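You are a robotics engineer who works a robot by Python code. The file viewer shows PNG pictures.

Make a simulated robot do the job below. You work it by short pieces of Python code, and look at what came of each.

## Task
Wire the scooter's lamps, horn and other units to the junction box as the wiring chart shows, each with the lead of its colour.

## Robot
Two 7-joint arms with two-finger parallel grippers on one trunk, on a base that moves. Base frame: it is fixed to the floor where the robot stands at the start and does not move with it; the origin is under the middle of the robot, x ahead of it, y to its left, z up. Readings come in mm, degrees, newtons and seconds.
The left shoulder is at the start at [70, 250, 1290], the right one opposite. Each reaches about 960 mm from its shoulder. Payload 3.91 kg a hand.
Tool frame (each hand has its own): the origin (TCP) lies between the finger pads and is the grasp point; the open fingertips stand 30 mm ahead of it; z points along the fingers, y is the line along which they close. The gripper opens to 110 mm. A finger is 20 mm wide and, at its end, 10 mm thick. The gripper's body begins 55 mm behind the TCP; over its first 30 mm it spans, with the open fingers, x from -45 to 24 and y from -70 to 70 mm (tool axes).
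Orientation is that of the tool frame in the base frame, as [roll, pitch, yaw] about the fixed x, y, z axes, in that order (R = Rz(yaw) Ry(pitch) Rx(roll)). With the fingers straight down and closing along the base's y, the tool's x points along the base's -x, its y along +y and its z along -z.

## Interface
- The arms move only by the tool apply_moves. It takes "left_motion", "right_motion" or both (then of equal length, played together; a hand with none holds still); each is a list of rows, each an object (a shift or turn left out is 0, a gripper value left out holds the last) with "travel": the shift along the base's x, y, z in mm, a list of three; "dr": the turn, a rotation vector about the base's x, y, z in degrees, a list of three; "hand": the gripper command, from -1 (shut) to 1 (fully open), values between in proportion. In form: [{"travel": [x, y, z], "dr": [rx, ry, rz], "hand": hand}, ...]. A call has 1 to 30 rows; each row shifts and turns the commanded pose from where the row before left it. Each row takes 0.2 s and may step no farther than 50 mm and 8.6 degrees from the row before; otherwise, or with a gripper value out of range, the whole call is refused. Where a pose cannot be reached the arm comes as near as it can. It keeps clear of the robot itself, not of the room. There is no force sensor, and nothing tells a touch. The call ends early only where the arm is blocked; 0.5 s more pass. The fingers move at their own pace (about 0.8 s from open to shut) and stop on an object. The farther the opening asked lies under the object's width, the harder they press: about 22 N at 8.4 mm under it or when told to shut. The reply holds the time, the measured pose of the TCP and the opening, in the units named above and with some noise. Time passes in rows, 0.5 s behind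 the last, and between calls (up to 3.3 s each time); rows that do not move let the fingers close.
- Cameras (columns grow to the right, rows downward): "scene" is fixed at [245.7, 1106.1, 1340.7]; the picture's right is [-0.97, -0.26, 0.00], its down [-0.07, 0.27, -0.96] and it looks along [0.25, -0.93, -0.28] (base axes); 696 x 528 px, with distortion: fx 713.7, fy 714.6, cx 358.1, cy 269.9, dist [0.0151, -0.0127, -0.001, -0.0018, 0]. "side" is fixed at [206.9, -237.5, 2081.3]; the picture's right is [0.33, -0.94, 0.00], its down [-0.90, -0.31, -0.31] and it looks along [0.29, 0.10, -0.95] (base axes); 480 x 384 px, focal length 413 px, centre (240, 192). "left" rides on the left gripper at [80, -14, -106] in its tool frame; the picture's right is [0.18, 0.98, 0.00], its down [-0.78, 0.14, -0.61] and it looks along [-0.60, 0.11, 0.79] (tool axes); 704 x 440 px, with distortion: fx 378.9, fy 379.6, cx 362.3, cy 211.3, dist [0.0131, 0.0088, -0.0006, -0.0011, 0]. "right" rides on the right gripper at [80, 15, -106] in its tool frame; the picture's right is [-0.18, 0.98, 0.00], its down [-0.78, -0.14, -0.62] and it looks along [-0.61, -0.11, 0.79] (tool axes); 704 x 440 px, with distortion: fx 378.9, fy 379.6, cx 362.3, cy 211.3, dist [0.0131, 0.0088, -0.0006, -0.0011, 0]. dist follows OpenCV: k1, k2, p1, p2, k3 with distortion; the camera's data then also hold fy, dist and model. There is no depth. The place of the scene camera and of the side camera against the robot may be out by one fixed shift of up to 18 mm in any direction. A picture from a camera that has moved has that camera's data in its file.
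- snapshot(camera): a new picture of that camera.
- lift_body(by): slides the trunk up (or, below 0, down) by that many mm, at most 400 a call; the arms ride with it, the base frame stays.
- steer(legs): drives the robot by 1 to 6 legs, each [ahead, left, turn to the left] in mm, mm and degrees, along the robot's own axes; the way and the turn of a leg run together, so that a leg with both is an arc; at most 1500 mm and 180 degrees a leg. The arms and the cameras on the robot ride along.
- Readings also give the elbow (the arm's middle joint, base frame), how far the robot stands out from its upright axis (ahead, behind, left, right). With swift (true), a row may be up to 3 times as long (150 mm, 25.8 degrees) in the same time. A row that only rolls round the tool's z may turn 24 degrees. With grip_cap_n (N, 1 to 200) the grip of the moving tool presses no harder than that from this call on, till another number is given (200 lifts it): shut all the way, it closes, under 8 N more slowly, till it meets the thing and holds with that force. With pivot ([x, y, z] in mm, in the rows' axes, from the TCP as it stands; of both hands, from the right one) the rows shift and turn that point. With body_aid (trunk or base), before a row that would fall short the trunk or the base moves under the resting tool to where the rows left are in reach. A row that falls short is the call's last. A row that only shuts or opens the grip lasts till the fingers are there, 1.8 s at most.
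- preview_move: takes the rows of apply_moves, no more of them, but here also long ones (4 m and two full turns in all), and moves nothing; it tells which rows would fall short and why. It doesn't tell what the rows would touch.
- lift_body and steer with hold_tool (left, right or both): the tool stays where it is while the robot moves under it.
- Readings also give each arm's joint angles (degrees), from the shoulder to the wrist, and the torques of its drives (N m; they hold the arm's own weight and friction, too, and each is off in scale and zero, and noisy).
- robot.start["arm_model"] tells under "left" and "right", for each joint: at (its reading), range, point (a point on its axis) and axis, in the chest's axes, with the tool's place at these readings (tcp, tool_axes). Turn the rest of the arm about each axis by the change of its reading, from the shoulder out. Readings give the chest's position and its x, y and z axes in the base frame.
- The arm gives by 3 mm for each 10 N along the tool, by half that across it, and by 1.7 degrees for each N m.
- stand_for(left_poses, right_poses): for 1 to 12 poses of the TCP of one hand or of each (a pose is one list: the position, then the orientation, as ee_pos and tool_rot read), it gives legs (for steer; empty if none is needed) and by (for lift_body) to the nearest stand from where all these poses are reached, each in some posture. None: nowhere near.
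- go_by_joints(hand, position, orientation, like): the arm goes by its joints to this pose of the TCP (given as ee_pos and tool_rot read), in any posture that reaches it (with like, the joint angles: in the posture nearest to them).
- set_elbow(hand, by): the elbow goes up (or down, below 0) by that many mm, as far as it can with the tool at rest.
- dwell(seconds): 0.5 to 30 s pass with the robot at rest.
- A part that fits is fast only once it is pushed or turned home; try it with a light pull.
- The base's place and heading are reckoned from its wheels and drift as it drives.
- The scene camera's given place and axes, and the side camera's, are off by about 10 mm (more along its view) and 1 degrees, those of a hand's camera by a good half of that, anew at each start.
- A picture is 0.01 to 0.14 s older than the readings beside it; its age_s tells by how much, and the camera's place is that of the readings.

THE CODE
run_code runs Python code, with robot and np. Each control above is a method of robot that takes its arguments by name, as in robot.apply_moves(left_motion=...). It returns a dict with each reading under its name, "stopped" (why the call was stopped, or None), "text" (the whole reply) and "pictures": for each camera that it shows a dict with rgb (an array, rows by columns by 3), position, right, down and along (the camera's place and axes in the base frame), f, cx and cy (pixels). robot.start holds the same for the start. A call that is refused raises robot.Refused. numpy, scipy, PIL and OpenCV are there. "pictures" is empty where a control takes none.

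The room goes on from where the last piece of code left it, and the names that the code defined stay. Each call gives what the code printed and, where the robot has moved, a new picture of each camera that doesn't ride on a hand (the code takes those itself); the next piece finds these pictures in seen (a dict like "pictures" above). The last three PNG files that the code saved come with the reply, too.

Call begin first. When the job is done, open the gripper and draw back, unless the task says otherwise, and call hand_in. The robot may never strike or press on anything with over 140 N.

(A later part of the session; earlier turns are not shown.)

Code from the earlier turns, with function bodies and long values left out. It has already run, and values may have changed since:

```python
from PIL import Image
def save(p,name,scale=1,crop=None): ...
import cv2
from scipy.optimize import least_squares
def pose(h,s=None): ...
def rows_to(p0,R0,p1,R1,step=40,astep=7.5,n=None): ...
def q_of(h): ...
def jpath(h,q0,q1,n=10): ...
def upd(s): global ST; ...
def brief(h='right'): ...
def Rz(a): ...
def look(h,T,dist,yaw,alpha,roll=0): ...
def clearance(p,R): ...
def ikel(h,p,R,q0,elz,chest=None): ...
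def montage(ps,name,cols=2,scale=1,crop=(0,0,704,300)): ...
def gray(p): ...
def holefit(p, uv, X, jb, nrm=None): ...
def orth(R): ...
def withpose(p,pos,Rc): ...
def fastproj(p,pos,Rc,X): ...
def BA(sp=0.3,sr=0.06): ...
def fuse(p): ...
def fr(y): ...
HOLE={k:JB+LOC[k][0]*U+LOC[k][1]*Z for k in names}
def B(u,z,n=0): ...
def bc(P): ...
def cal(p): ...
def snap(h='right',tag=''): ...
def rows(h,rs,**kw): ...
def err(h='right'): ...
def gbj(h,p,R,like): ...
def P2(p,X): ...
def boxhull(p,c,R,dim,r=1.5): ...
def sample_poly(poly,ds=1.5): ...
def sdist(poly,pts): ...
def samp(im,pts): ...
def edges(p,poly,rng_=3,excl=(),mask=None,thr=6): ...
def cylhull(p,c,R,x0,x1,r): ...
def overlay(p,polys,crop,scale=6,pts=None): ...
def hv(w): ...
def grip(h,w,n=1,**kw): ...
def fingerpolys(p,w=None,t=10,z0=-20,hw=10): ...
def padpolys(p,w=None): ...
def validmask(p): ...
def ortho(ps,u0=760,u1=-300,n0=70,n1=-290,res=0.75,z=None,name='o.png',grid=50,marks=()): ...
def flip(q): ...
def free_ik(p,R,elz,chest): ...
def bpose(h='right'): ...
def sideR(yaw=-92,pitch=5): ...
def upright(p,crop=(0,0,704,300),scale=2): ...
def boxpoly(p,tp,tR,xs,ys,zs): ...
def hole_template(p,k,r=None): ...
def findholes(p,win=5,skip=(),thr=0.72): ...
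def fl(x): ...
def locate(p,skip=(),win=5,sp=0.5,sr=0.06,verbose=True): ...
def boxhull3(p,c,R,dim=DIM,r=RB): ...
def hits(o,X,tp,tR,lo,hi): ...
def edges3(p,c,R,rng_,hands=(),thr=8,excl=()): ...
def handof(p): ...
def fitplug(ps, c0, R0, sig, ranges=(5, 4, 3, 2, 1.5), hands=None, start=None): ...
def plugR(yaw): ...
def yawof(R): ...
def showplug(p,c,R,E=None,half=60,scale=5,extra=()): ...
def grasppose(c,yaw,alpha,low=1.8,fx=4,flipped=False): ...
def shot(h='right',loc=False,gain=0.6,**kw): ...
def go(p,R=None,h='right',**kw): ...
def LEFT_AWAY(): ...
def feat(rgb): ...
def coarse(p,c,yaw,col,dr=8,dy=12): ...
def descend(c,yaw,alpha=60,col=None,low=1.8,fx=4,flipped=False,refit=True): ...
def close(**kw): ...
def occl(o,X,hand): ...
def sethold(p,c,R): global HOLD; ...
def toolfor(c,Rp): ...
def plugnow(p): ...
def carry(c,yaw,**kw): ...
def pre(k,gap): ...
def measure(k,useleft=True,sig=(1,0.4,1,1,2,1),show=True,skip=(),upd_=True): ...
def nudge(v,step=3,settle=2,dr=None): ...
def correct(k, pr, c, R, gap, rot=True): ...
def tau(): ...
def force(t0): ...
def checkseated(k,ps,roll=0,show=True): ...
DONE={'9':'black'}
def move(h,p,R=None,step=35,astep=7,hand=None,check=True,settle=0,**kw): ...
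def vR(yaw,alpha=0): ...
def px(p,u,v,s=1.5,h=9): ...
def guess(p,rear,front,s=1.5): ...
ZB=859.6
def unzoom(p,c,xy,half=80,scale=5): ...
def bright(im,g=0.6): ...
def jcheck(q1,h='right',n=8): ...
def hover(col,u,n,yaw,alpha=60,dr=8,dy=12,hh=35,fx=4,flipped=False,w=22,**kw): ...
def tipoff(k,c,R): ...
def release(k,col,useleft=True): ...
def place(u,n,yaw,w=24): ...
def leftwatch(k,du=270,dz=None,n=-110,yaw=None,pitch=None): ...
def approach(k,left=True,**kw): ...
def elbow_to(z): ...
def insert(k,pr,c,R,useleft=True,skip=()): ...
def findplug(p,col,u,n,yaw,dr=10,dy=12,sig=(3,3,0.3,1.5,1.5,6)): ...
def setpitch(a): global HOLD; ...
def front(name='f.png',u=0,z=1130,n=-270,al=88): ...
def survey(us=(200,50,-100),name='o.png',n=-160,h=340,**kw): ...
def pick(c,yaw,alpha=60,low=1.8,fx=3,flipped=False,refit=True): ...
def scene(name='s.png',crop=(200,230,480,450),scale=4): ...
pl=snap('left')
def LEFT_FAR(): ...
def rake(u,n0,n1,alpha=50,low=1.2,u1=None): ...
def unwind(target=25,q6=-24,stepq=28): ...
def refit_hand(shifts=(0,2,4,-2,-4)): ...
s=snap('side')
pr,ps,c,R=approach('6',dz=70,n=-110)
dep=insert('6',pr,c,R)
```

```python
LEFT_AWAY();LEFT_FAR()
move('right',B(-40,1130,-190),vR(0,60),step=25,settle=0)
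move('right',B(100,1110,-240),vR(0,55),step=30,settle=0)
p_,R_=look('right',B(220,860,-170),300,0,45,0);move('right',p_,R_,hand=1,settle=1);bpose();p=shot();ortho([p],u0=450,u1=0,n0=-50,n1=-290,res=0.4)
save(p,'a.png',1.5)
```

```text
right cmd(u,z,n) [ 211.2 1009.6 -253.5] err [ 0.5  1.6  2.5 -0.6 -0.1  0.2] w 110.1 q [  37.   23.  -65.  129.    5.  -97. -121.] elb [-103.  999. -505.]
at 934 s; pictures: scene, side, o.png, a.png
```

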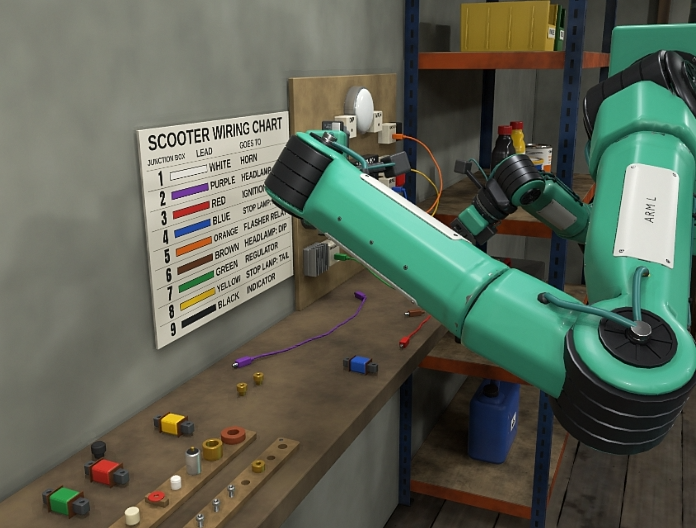

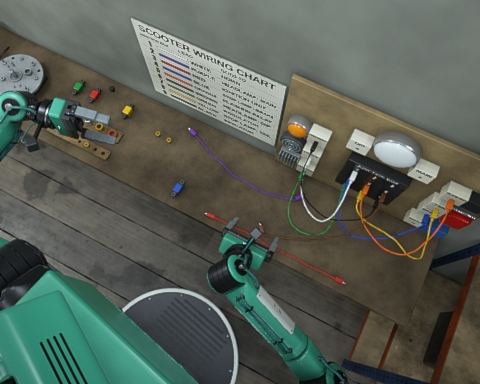

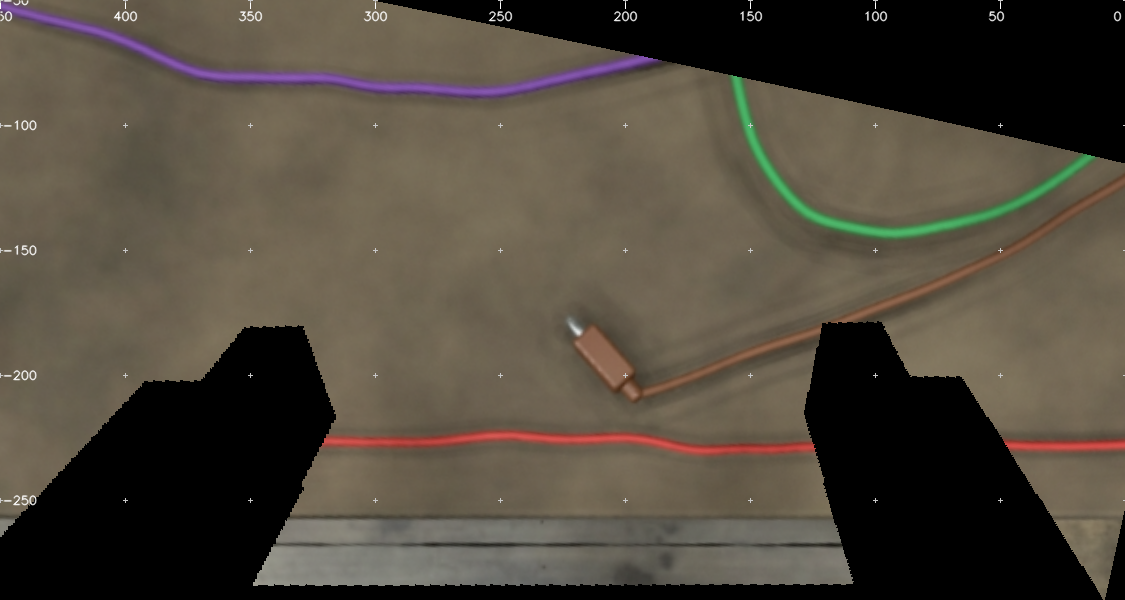

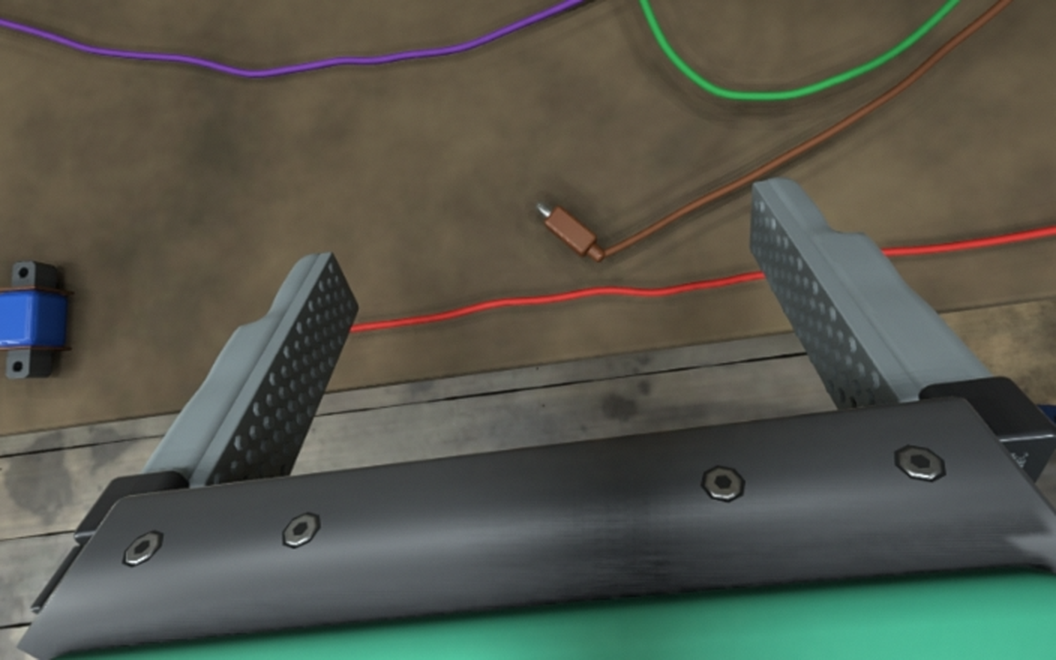

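```python
c,yaw=hover('brown',208,-193,40,alpha=60,fx=3);print(bc(c),yaw)
```

```text
right cmd(u,z,n) [ 182.1  917.6 -222.9] err [-0.8  1.2  3.  -0.4 -0.5  0.1] w 22.3 q [  39.   44.  -76.  115.   18.  -29. -145.] elb [-221. 1062. -568.]
plug [ 208.3  865.5 -194. ] yaw 42.2 d [ 0.  -0.8 -0.1  1.1  0.3 -1.8] (82, 0.18, 0.89)
[ 208.26  865.48 -194.04] 42.18845017030663
at 935 s; pictures: scene, side, b.png
```

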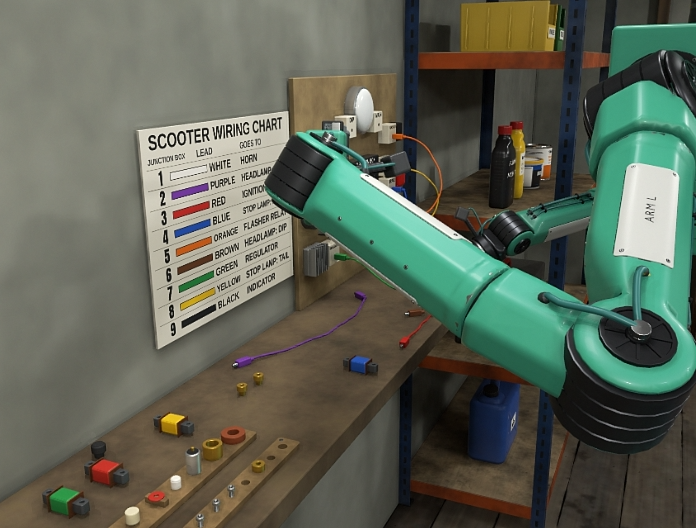

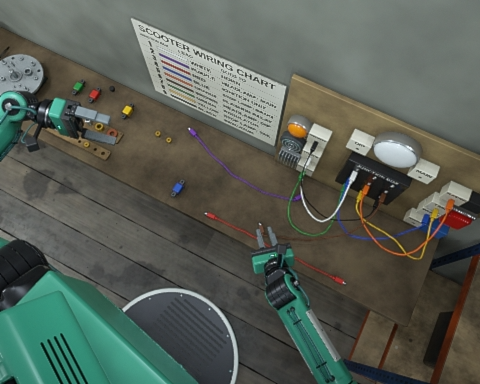

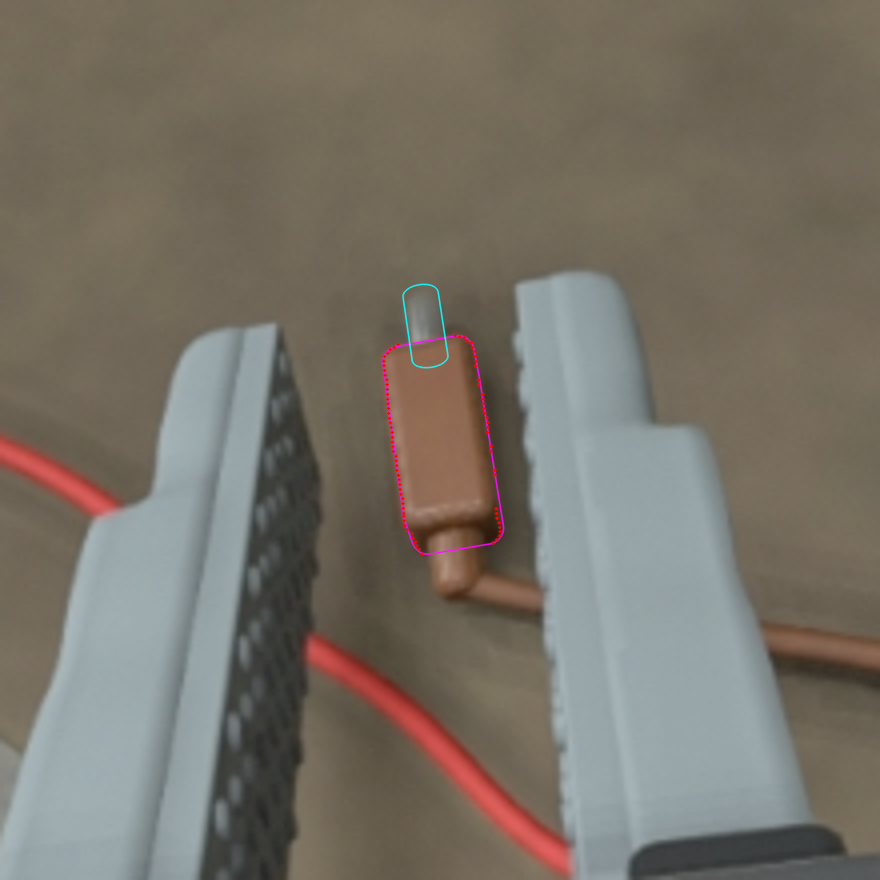

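```python
c,yaw=pick(c,yaw)
b=bc(c);carry(B(b[0]-5,ZB+50,b[2]),35,step=12,settle=0)
carry(B(195,1000,-190),15,step=18,astep=5,settle=0);bpose()
carry(B(170,1120,-190),0,step=20,astep=5,settle=1);elbow_to(1060)
refit_hand()
carry(B(100,1215,-130),0,step=20,astep=5,settle=1);bpose()
LEFT_AWAY()
pr,ps,c,R=approach('dip',dz=-10,n=-120)
```

```text
refit [ 0.7 -0.8 -0.1  0.4  0.7 -0.9] (108, 0.16, 0.73)
at grasp: off [ 0.4 -0.4  0.7]
width 11.4
in hand [-0.3 -0.5  0.  -0.1 -0.   1.5] (52, 0.25, 0.69)
hold [-6.19  0.57 30.24] pitch 59.8
right cmd(u,z,n) [ 188.8 1017.8 -212.9] err [-0.   0.2  2.8 -0.6 -0.   0.3] w 11.3 q [  35.   34.  -62.  127.    4.  -67. -130.] elb [-165. 1017. -546.]
right cmd(u,z,n) [ 169.8 1137.8 -213.5] err [ 0.8  3.8  2.6 -0.5  0.1  0. ] w 11.3 q [  44.   25.  -55.  134.    6.  -96. -126.] elb [-123. 1040. -473.]
0 [-0.5  0.   0.1  0.1 -0.4  0.4] (60, 0.2, 0.83)
2 [-2.5  0.1  0.1  0.1 -0.4  0.4] (60, 0.18, 0.83)
4 [-1.2  0.1 -0.  -0.  -0.1  0.4] (45, 0.26, 0.76)
-2 [ 1.5  0.   0.2  0.2 -0.4  0.5] (58, 0.19, 0.86)
-4 [ 0.7  0.1  0.1  0.  -0.3  0.3] (46, 0.37, 0.61)
hold [-6.32  0.56 29.68] pitch 59.3
right cmd(u,z,n) [  99.  1232.9 -152.7] err [ 1.   2.8  2.5 -0.7 -0.1  0.2] w 11.3 q [  56.   29.  -43.  126.   25.  -94. -134.] elb [-163. 1103. -445.]
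right cmd(u,z,n) [  76.  1226.5  -67.7] err [-0.   0.1  2.1 -0.6 -0.2  0.3] w 11.3 q [  57.   27.  -42.  111.   25.  -84. -141.] elb [-150. 1111. -431.]
locate {'dip': 0.01} shift [ 0.13 -0.14  0.11 -0.   -0.   -0.  ]
left cmd(u,z,n) [ 347.  1198.7 -120. ] err [-0.4 -1.6 -0.6  0.   0.4  0.1] w 109.8 q [  35.   40.  -26.  108.  -64.   50. -141.] elb [ 774. 1048. -359.]
dip: tip off u 0.05 z 0.59 n -8.44 | yaw 0.7 pitch 0.2 | d [-0.9 -0.2  1.5 -0.   0.   0.5] (81, 0.16, 0.95) [60, 21] holes [1, 2]
at 951 s; pictures: scene, side, b.png, m.png, a.png
```

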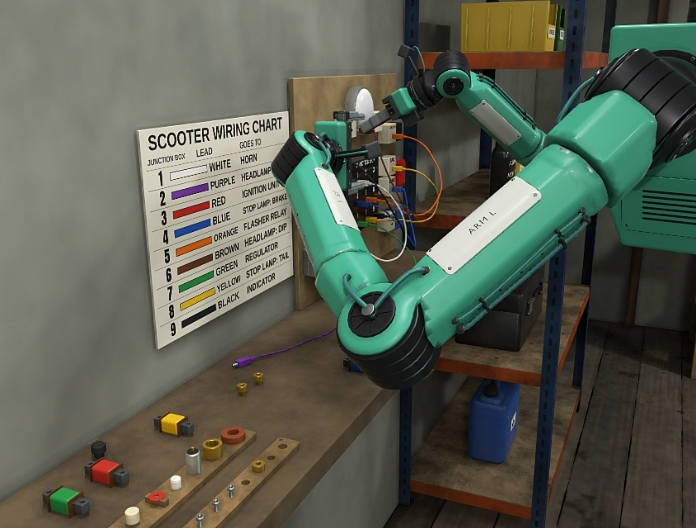

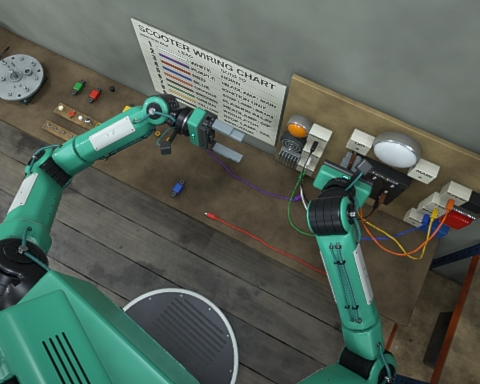

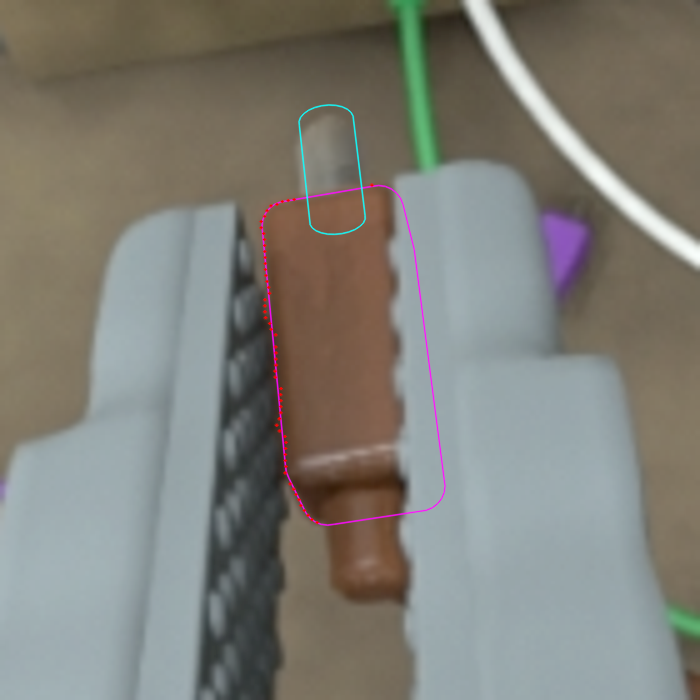

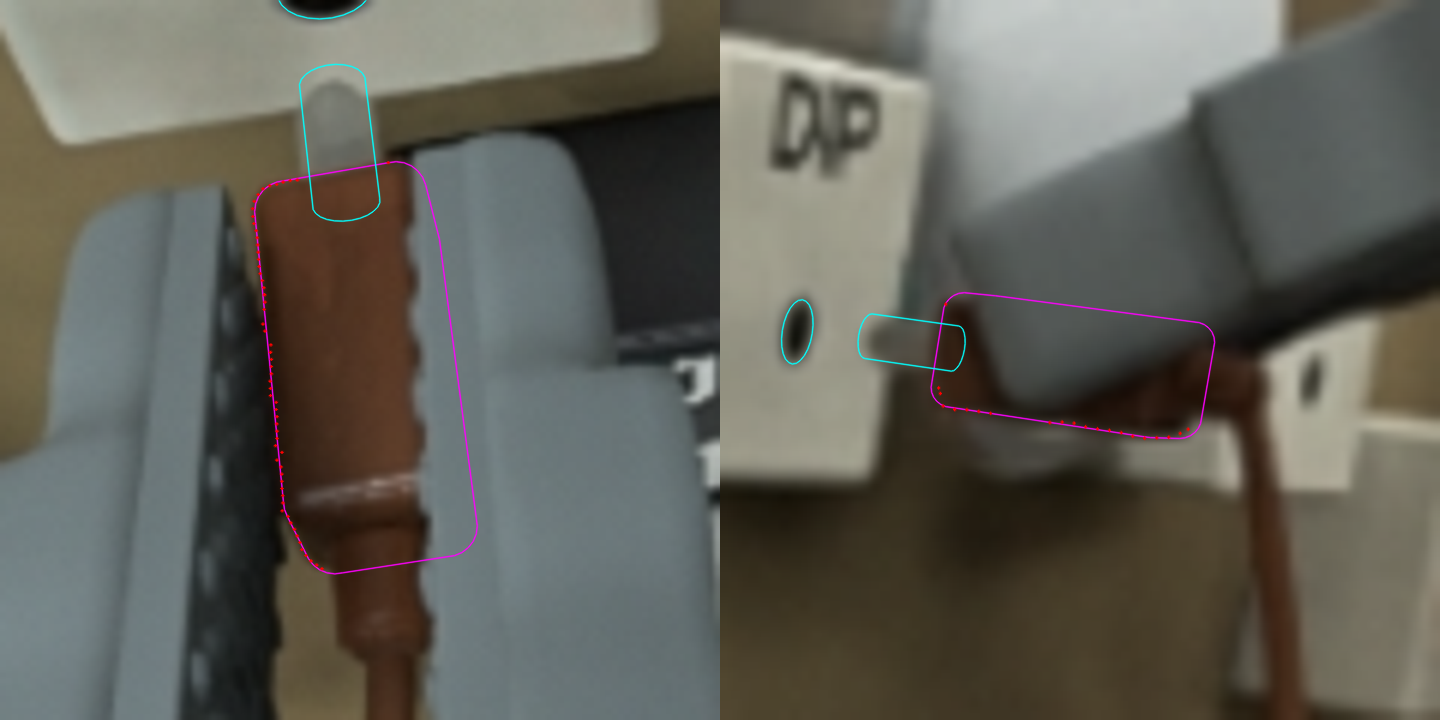

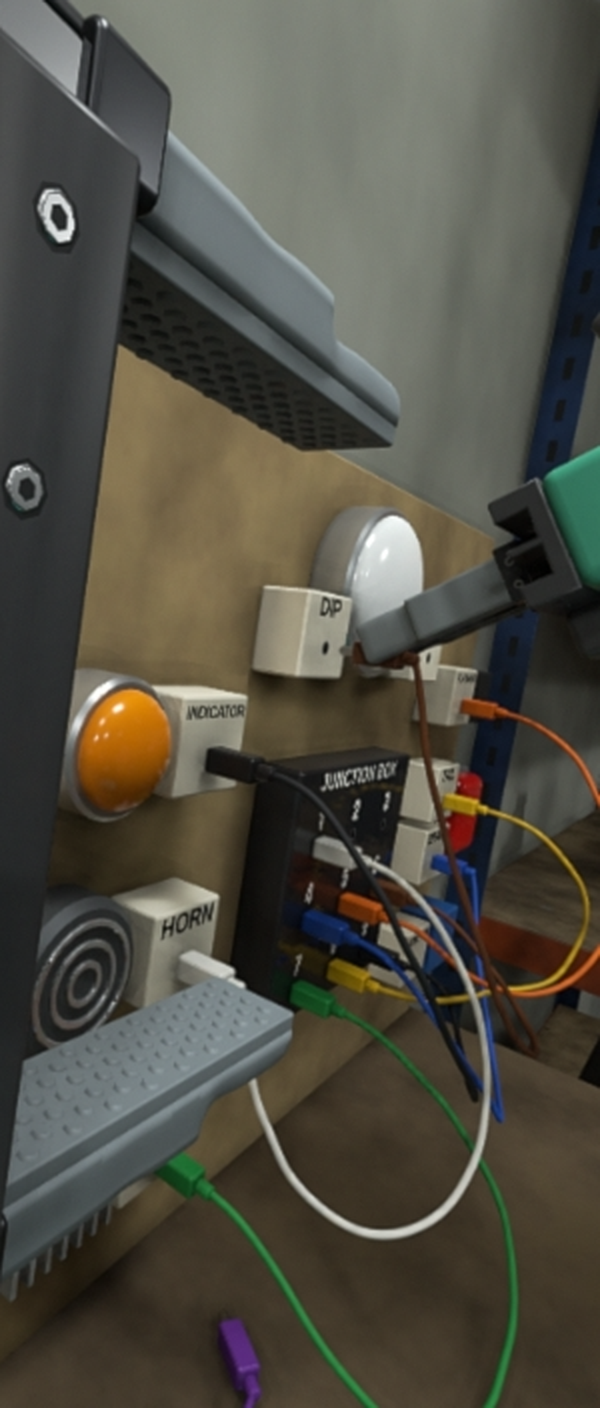

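```python
dep=insert('dip',pr,c,R);print('depth',dep)
Image.open('m.png').save('b.png')
if dep>8.8: release('dip','brown')
```

```text
hold [-5.49  0.83 28.2 ] pitch 59.4
dip: tip off u -0.64 z 0.27 n -2.64 | yaw 0.5 pitch 0.2 | d [ 0.6 -0.  -0.8  0.4 -0.   0.4] (80, 0.17, 0.91) [57, 23] holes [1, 3]
dip: tip off u 0.23 z 0.23 n -2.46 | yaw 0.5 pitch 0.2 | d [ 0.5 -0.1 -0.5  0.2 -0.1  0.3] (78, 0.18, 0.91) [58, 20] holes [1, 3]
dip: tip off u -0.37 z 0.36 n 2.59 | yaw 0.4 pitch 0.0 | d [ 0.6 -0.1 -0.9  0.3 -0.   0.3] (80, 0.17, 0.95) [59, 21] holes [0, 2]
   F [0.9 0.6 2.9]
dip: tip off u 0.18 z 0.09 n 9.37 | yaw 0.2 pitch -0.4 | d [ 0.2 -0.2 -0.2  0.2 -0.   0.2] (78, 0.16, 0.97) [60, 18] holes [0, 2]
   F [ 2.9  3.5 14.6]
move err right [ 2.3  0.5  1.1 -0.7 -0.2 -0.1]
dip: tip off u -0.27 z 0.39 n 9.48 | yaw 0.1 pitch 0.2 | d [-0.  -0.3  0.2  0.1  0.   0.2] (78, 0.13, 0.92) [61, 17] holes [0, 2]
   pull F [ 2.7  0.1 -2.6]
dip: tip off u -0.06 z 0.21 n 9.52 | yaw 0.2 pitch -0.3 | d [ 0.1 -0.2 -0.1  0.1  0.   0.2] (77, 0.15, 0.96) [59, 18] holes [0, 2]
   F [2.  2.2 9.8]
depth 9.447407577568985
dip seat gap 0.21 d [-0.2  0.1 -0.5  0.2  0.2  0.9] (141, 0.25, 0.83)
at 962 s; pictures: scene, side, b.png, a.png, m.png
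```

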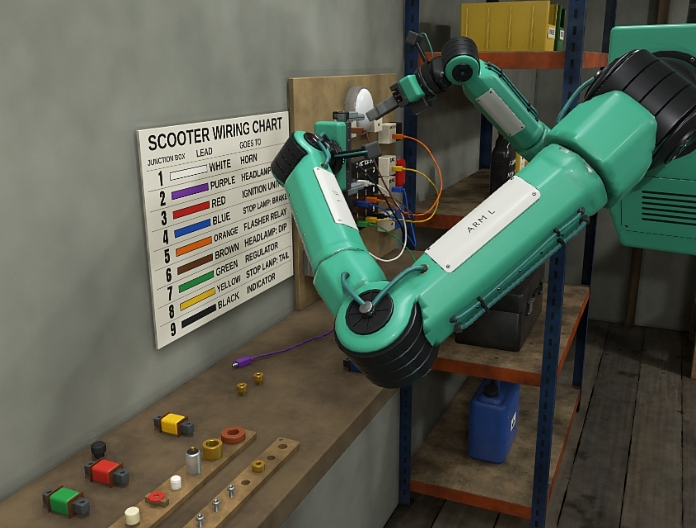

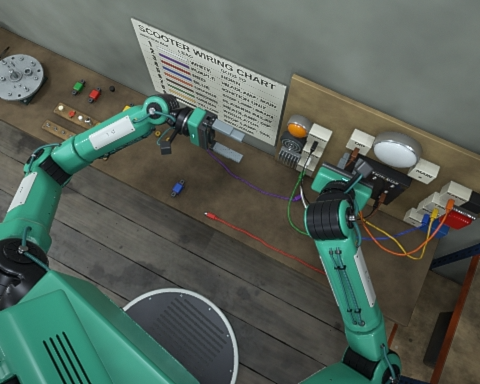

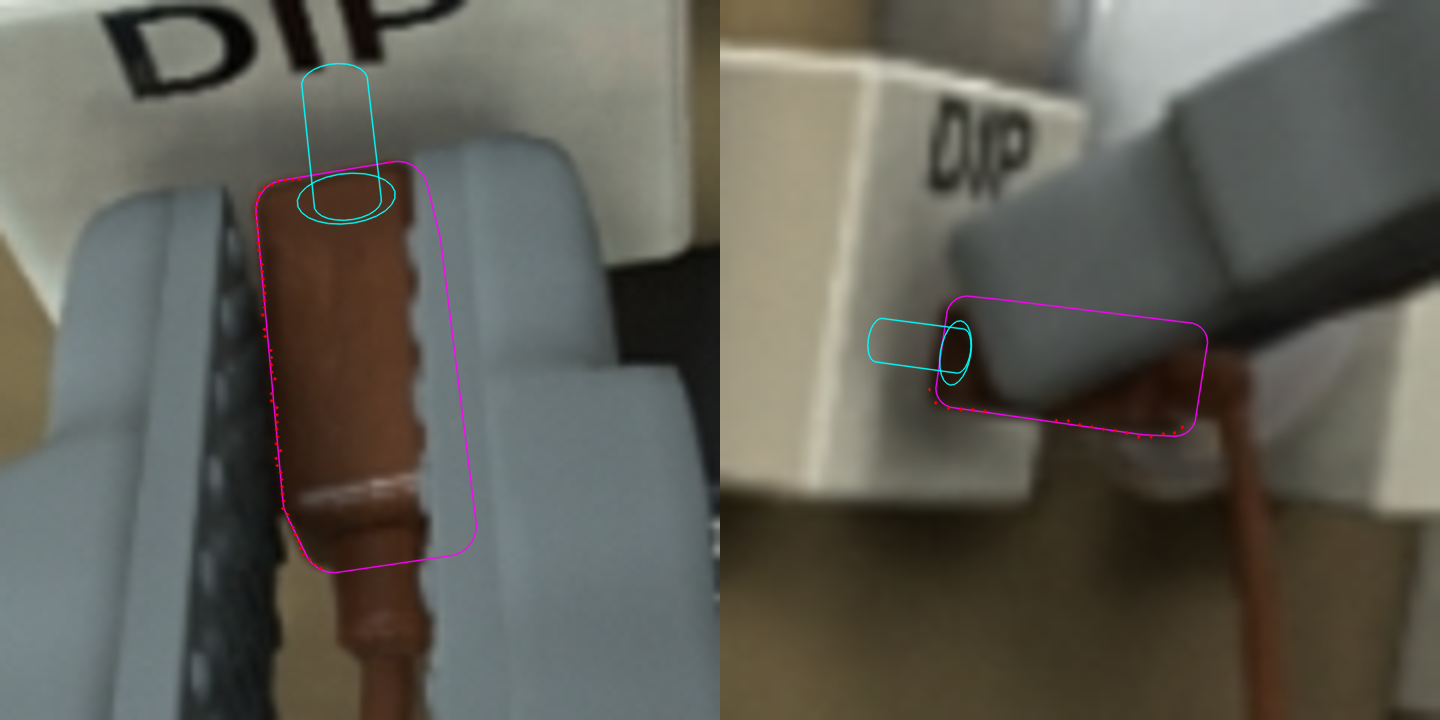

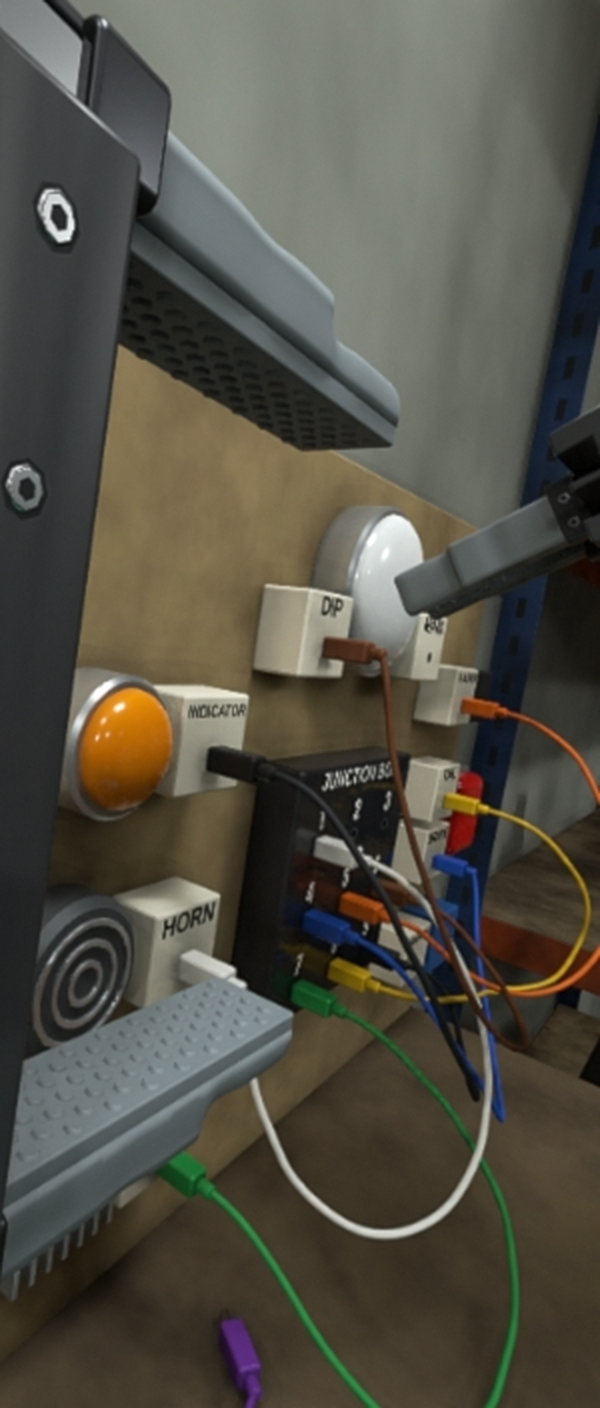

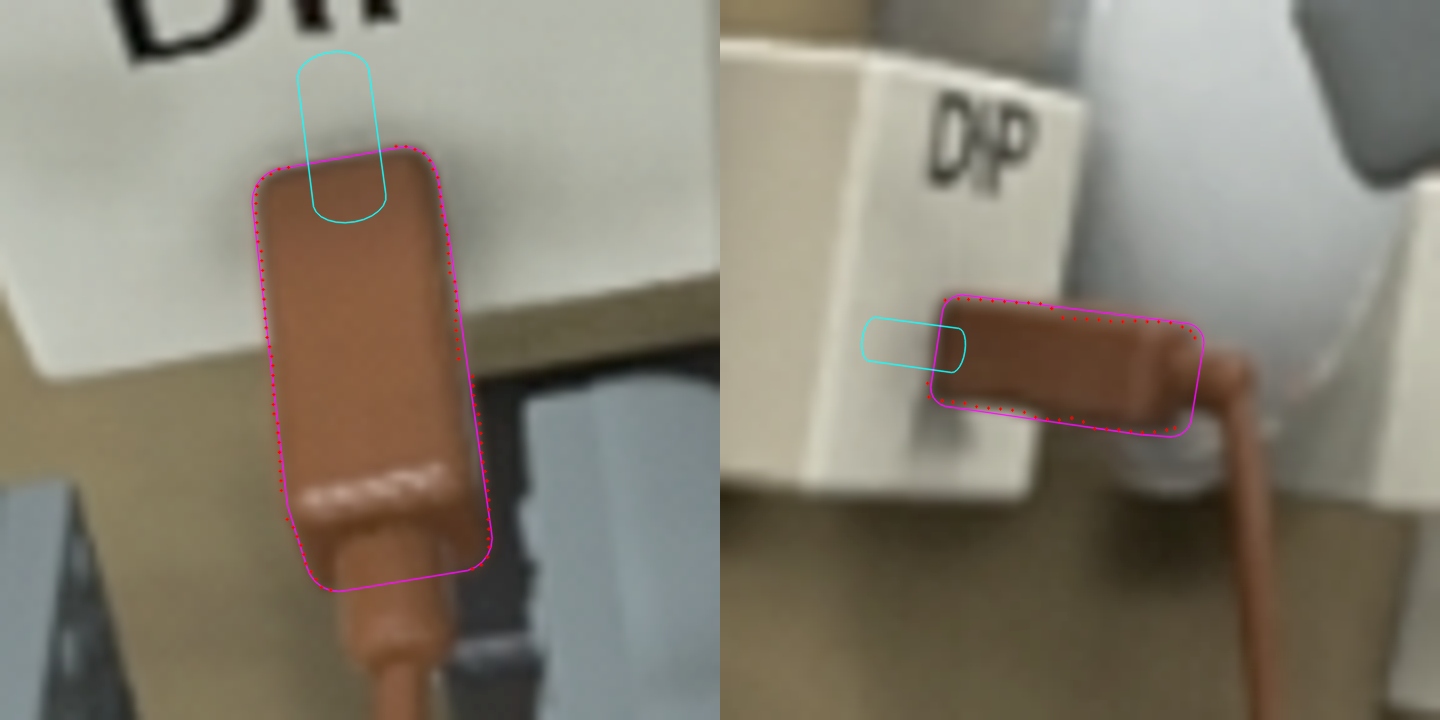

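```python
move('right',B(60,1250,-170),vR(0,60),step=25,settle=0,hand=1)
LEFT_AWAY()
move('right',B(0,1150,-270),vR(-3,75),step=25,settle=0);bpose()
pf=front(u=0,z=1060,n=-270,al=88);bpose()
move('right',B(-150,980,-270),vR(-3,88),settle=1);bpose();pg=shot(loc=True,skip=tuple(DONE),verbose=False);save(pg,'a.png',2,(0,0,704,330))
move('left',B(330,1020,-130),sideR(-95,3),settle=1);pl=shot('left',loc=True,skip=tuple(DONE),verbose=False);save(upright(pl),'b.png')
```

```text
Traceback (most recent call last):
  File "code123", line 3, in <module>
    move('right',B(0,1150,-270),vR(-3,75),step=25,settle=0);bpose()
    ~~~~^^^^^^^^^^^^^^^^^^^^^^^^^^^^^^^^^^^^^^^^^^^^^^^^^^^
  File "code36", line 10, in move
    raise RuntimeError('preview: '+pv['text'])
RuntimeError: preview: right hand would fall short: row 1 (row 1: joint 4 at its end (1 is at the shoulder); short by 11.0 mm and 1.0 degrees; the last pose is in reach with the trunk moved by 50.0 mm; with body_aid the robot looks for a place from which the rows are in reach)
at 965 s; pictures: scene, side
```

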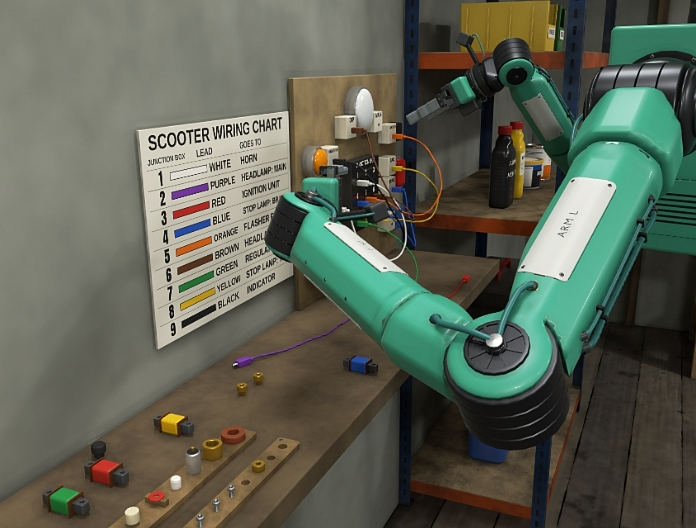

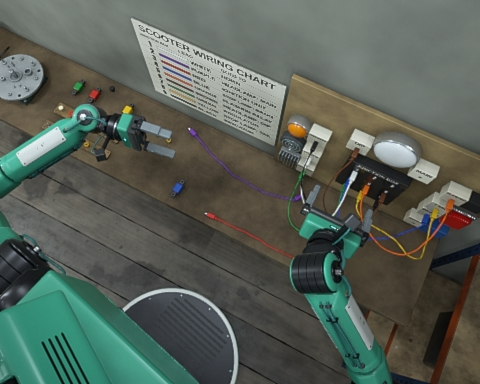

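```python
move('right',B(0,1130,-235),vR(-3,70),step=25,settle=0);bpose()
pf=front(u=0,z=1050,n=-255,al=85);bpose()
move('right',B(-150,970,-255),vR(-3,88),settle=1);bpose();pg=shot(loc=True,skip=tuple(DONE),verbose=False);save(pg,'a.png',2,(0,0,704,330))
move('left',B(330,1020,-130),sideR(-95,3),settle=1);pl=shot('left',loc=True,skip=tuple(DONE),verbose=False);save(upright(pl),'b.png')
```

```text
right cmd(u,z,n) [  -0. 1130. -235.] err [-0.5  1.6  4.2 -0.4 -0.   0.1] w 110.3 q [  24.   51.  -34.  139.    7.  -68. -127.] elb [-245. 1064. -650.]
right cmd(u,z,n) [  -0. 1050. -255.] err [-0.6  0.7  1.3 -0.6  0.1  0. ] w 110.3 q [   0.   46.  -30.  133.  -31.  -44. -113.] elb [-201. 1009. -746.]
right cmd(u,z,n) [-150.  970. -255.] err [ 1.1  1.4  0.7 -0.7  0.2 -0. ] w 110.3 q [-15.  43.  -6. 113. -48. -10. -94.] elb [-173. 1003. -816.]
at 972 s; pictures: scene, side, f.png, a.png, b.png
```

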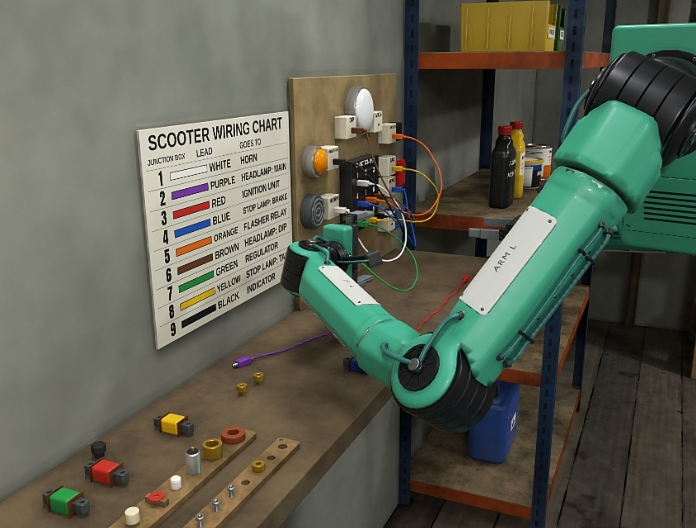

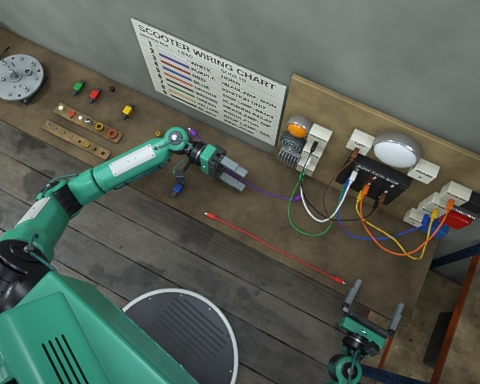

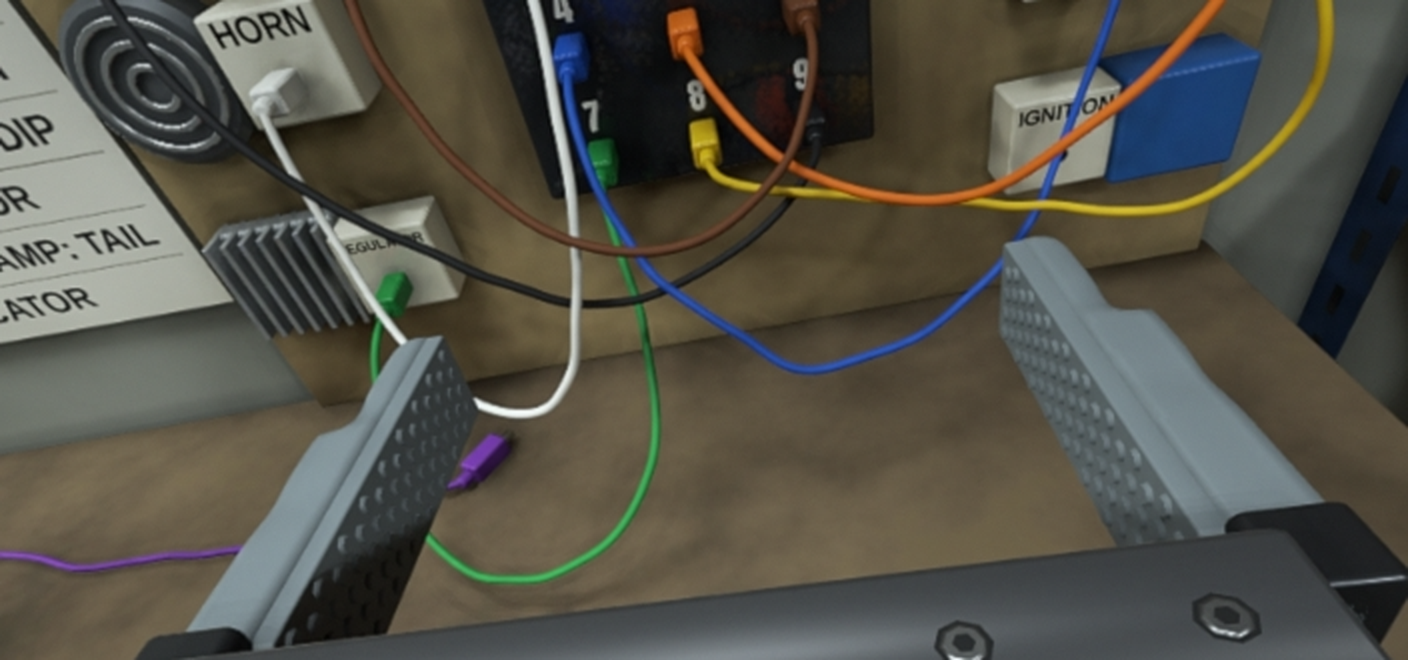

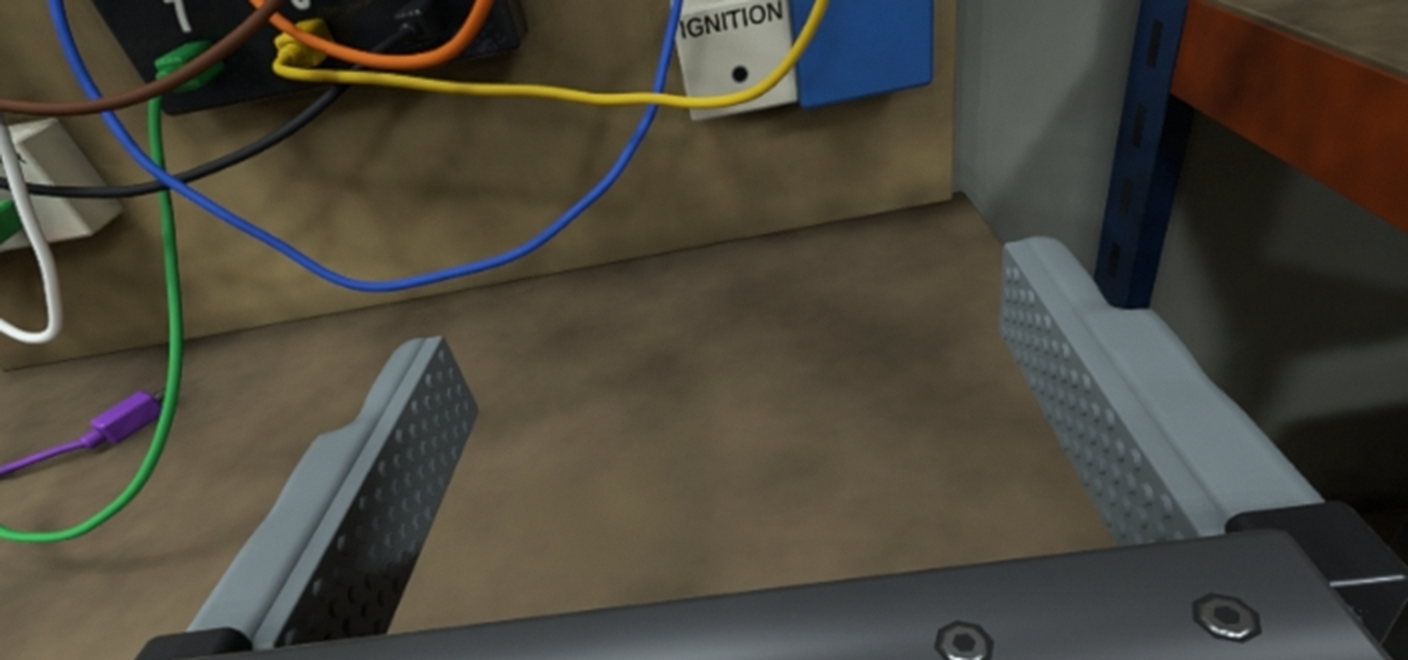

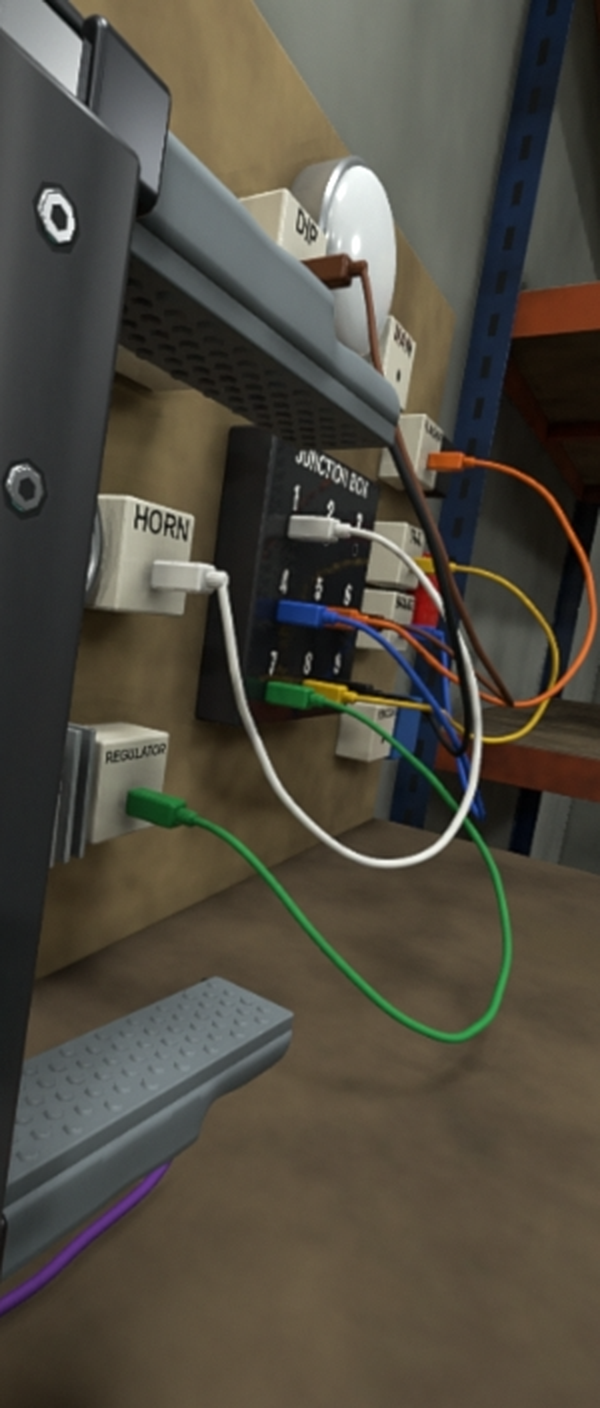

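```python
from scipy.interpolate import CubicSpline
from scipy import ndimage
def cmask(p,col):
    h=cv2.cvtColor(np.ascontiguousarray(p['rgb']).astype(np.uint8),cv2.COLOR_RGB2HSV).astype(int);H,S,V=h[...,0],h[...,1],h[...,2]
    return {'blue':(H>105)&(H<122)&(S>140)&(V>90),'yellow':(H>20)&(H<30)&(S>160)&(V>120),'orange':(H>6)&(H<16)&(S>160)&(V>140)}[col]
def fitcable(col,init,ps):
    init=np.array(init,float);DT=[ndimage.distance_transform_edt(~cmask(p,col)) for p in ps];t=np.r_[0,np.cumsum(np.linalg.norm(np.diff(init,axis=0),axis=1))]
    def curve(x):
        c=init.copy();c[1:-1]=x.reshape(-1,3);return CubicSpline(t,c)(np.linspace(0,t[-1],70))
    def res(x):
        cu=curve(x);X=np.array([B(*q) for q in cu]);r=[]
        for p,d in zip(ps,DT):
            uv=P2(p,X);ok=(uv[:,0]>1)&(uv[:,0]<d.shape[1]-2)&(uv[:,1]>1)&(uv[:,1]<d.shape[0]-2)
            v=ndimage.map_coordinates(d,[uv[:,1],uv[:,0]],order=1,mode='nearest');r.append(np.where(ok,v,0))
        L=np.linalg.norm(np.diff(cu,axis=0),axis=1)
        return np.r_[np.concatenate(r),0.5*(L-L.mean()),0.05*(L.sum()-384),(0.5*np.diff(cu,2,axis=0)).ravel()]
    s=least_squares(res,init[1:-1].ravel(),loss='soft_l1',f_scale=2,diff_step=1e-3);cu=curve(s.x)
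    print(col,'len',np.linalg.norm(np.diff(cu,axis=0),axis=1).sum().round(0),'cost',round(s.cost));print(cu[::6].round(0).tolist());return cu
hb=lambda k:list(bc(HOLE[k])+[0,0,-34])
print({k:bc(HOLE[k]).round(0).tolist() for k in ('tail','brake','ign','flash')})
views=[pf,pg,pl]
CB={}
CB['blue']=fitcable('blue',[hb('4'),[42,1015,-85],[10,955,-115],[-45,920,-120],[-105,945,-95],[-148,1000,-60],hb('brake')],views)
CB['yellow']=fitcable('yellow',[hb('8'),[-15,995,-80],[-70,985,-115],[-135,985,-145],[-175,1020,-165],[-180,1075,-110],hb('tail')],views)
CB['orange']=fitcable('orange',[hb('5'),[-5,1025,-90],[-30,1005,-145],[-85,1025,-185],[-135,1085,-180],[-165,1155,-115],hb('flash')],views)
ims=[]
for p in views:
    im=np.ascontiguousarray(p['rgb']).copy()
    for cu in CB.values():
        for x,y in P2(p,np.array([B(*q) for q in cu])): cv2.circle(im,(int(x),int(y)),1,(255,0,255),-1)
    ims.append(im)
Image.fromarray(np.vstack([ims[0][:260],ims[1][:220],ims[2]])).resize((1056,1380)).save('a.png')
```

```text
{'tail': [-170.0, 1095.0, -0.0], 'brake': [-170.0, 1043.0, -0.0], 'ign': [-170.0, 954.0, -0.0], 'flash': [-170.0, 1174.0, -0.0]}
blue len 384.0 cost 108
[[48.0, 1046.0, -34.0], [46.0, 1031.0, -66.0], [36.0, 1008.0, -88.0], [20.0, 982.0, -101.0], [-0.0, 958.0, -107.0], [-23.0, 941.0, -108.0], [-52.0, 934.0, -103.0], [-84.0, 936.0, -92.0], [-114.0, 949.0, -77.0], [-136.0, 970.0, -61.0], [-153.0, 998.0, -47.0], [-165.0, 1028.0, -37.0]]
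yellow len 373.0 cost 1283
[[0.0, 1000.0, -34.0], [-9.0, 1001.0, -61.0], [-35.0, 1002.0, -87.0], [-69.0, 1001.0, -106.0], [-100.0, 995.0, -115.0], [-126.0, 991.0, -120.0], [-146.0, 1001.0, -137.0], [-161.0, 1023.0, -151.0], [-172.0, 1045.0, -140.0], [-179.0, 1064.0, -110.0], [-181.0, 1080.0, -73.0], [-176.0, 1091.0, -43.0]]
orange len 549.0 cost 877
[[0.0, 1046.0, -34.0], [-11.0, 1056.0, -21.0], [-68.0, 1087.0, -66.0], [-110.0, 1098.0, -121.0], [-91.0, 1064.0, -148.0], [-65.0, 1028.0, -157.0], [-87.0, 1041.0, -168.0], [-127.0, 1077.0, -168.0], [-153.0, 1111.0, -146.0], [-163.0, 1137.0, -111.0], [-166.0, 1157.0, -73.0], [-168.0, 1170.0, -43.0]]
at 972 s; pictures: a.png
```

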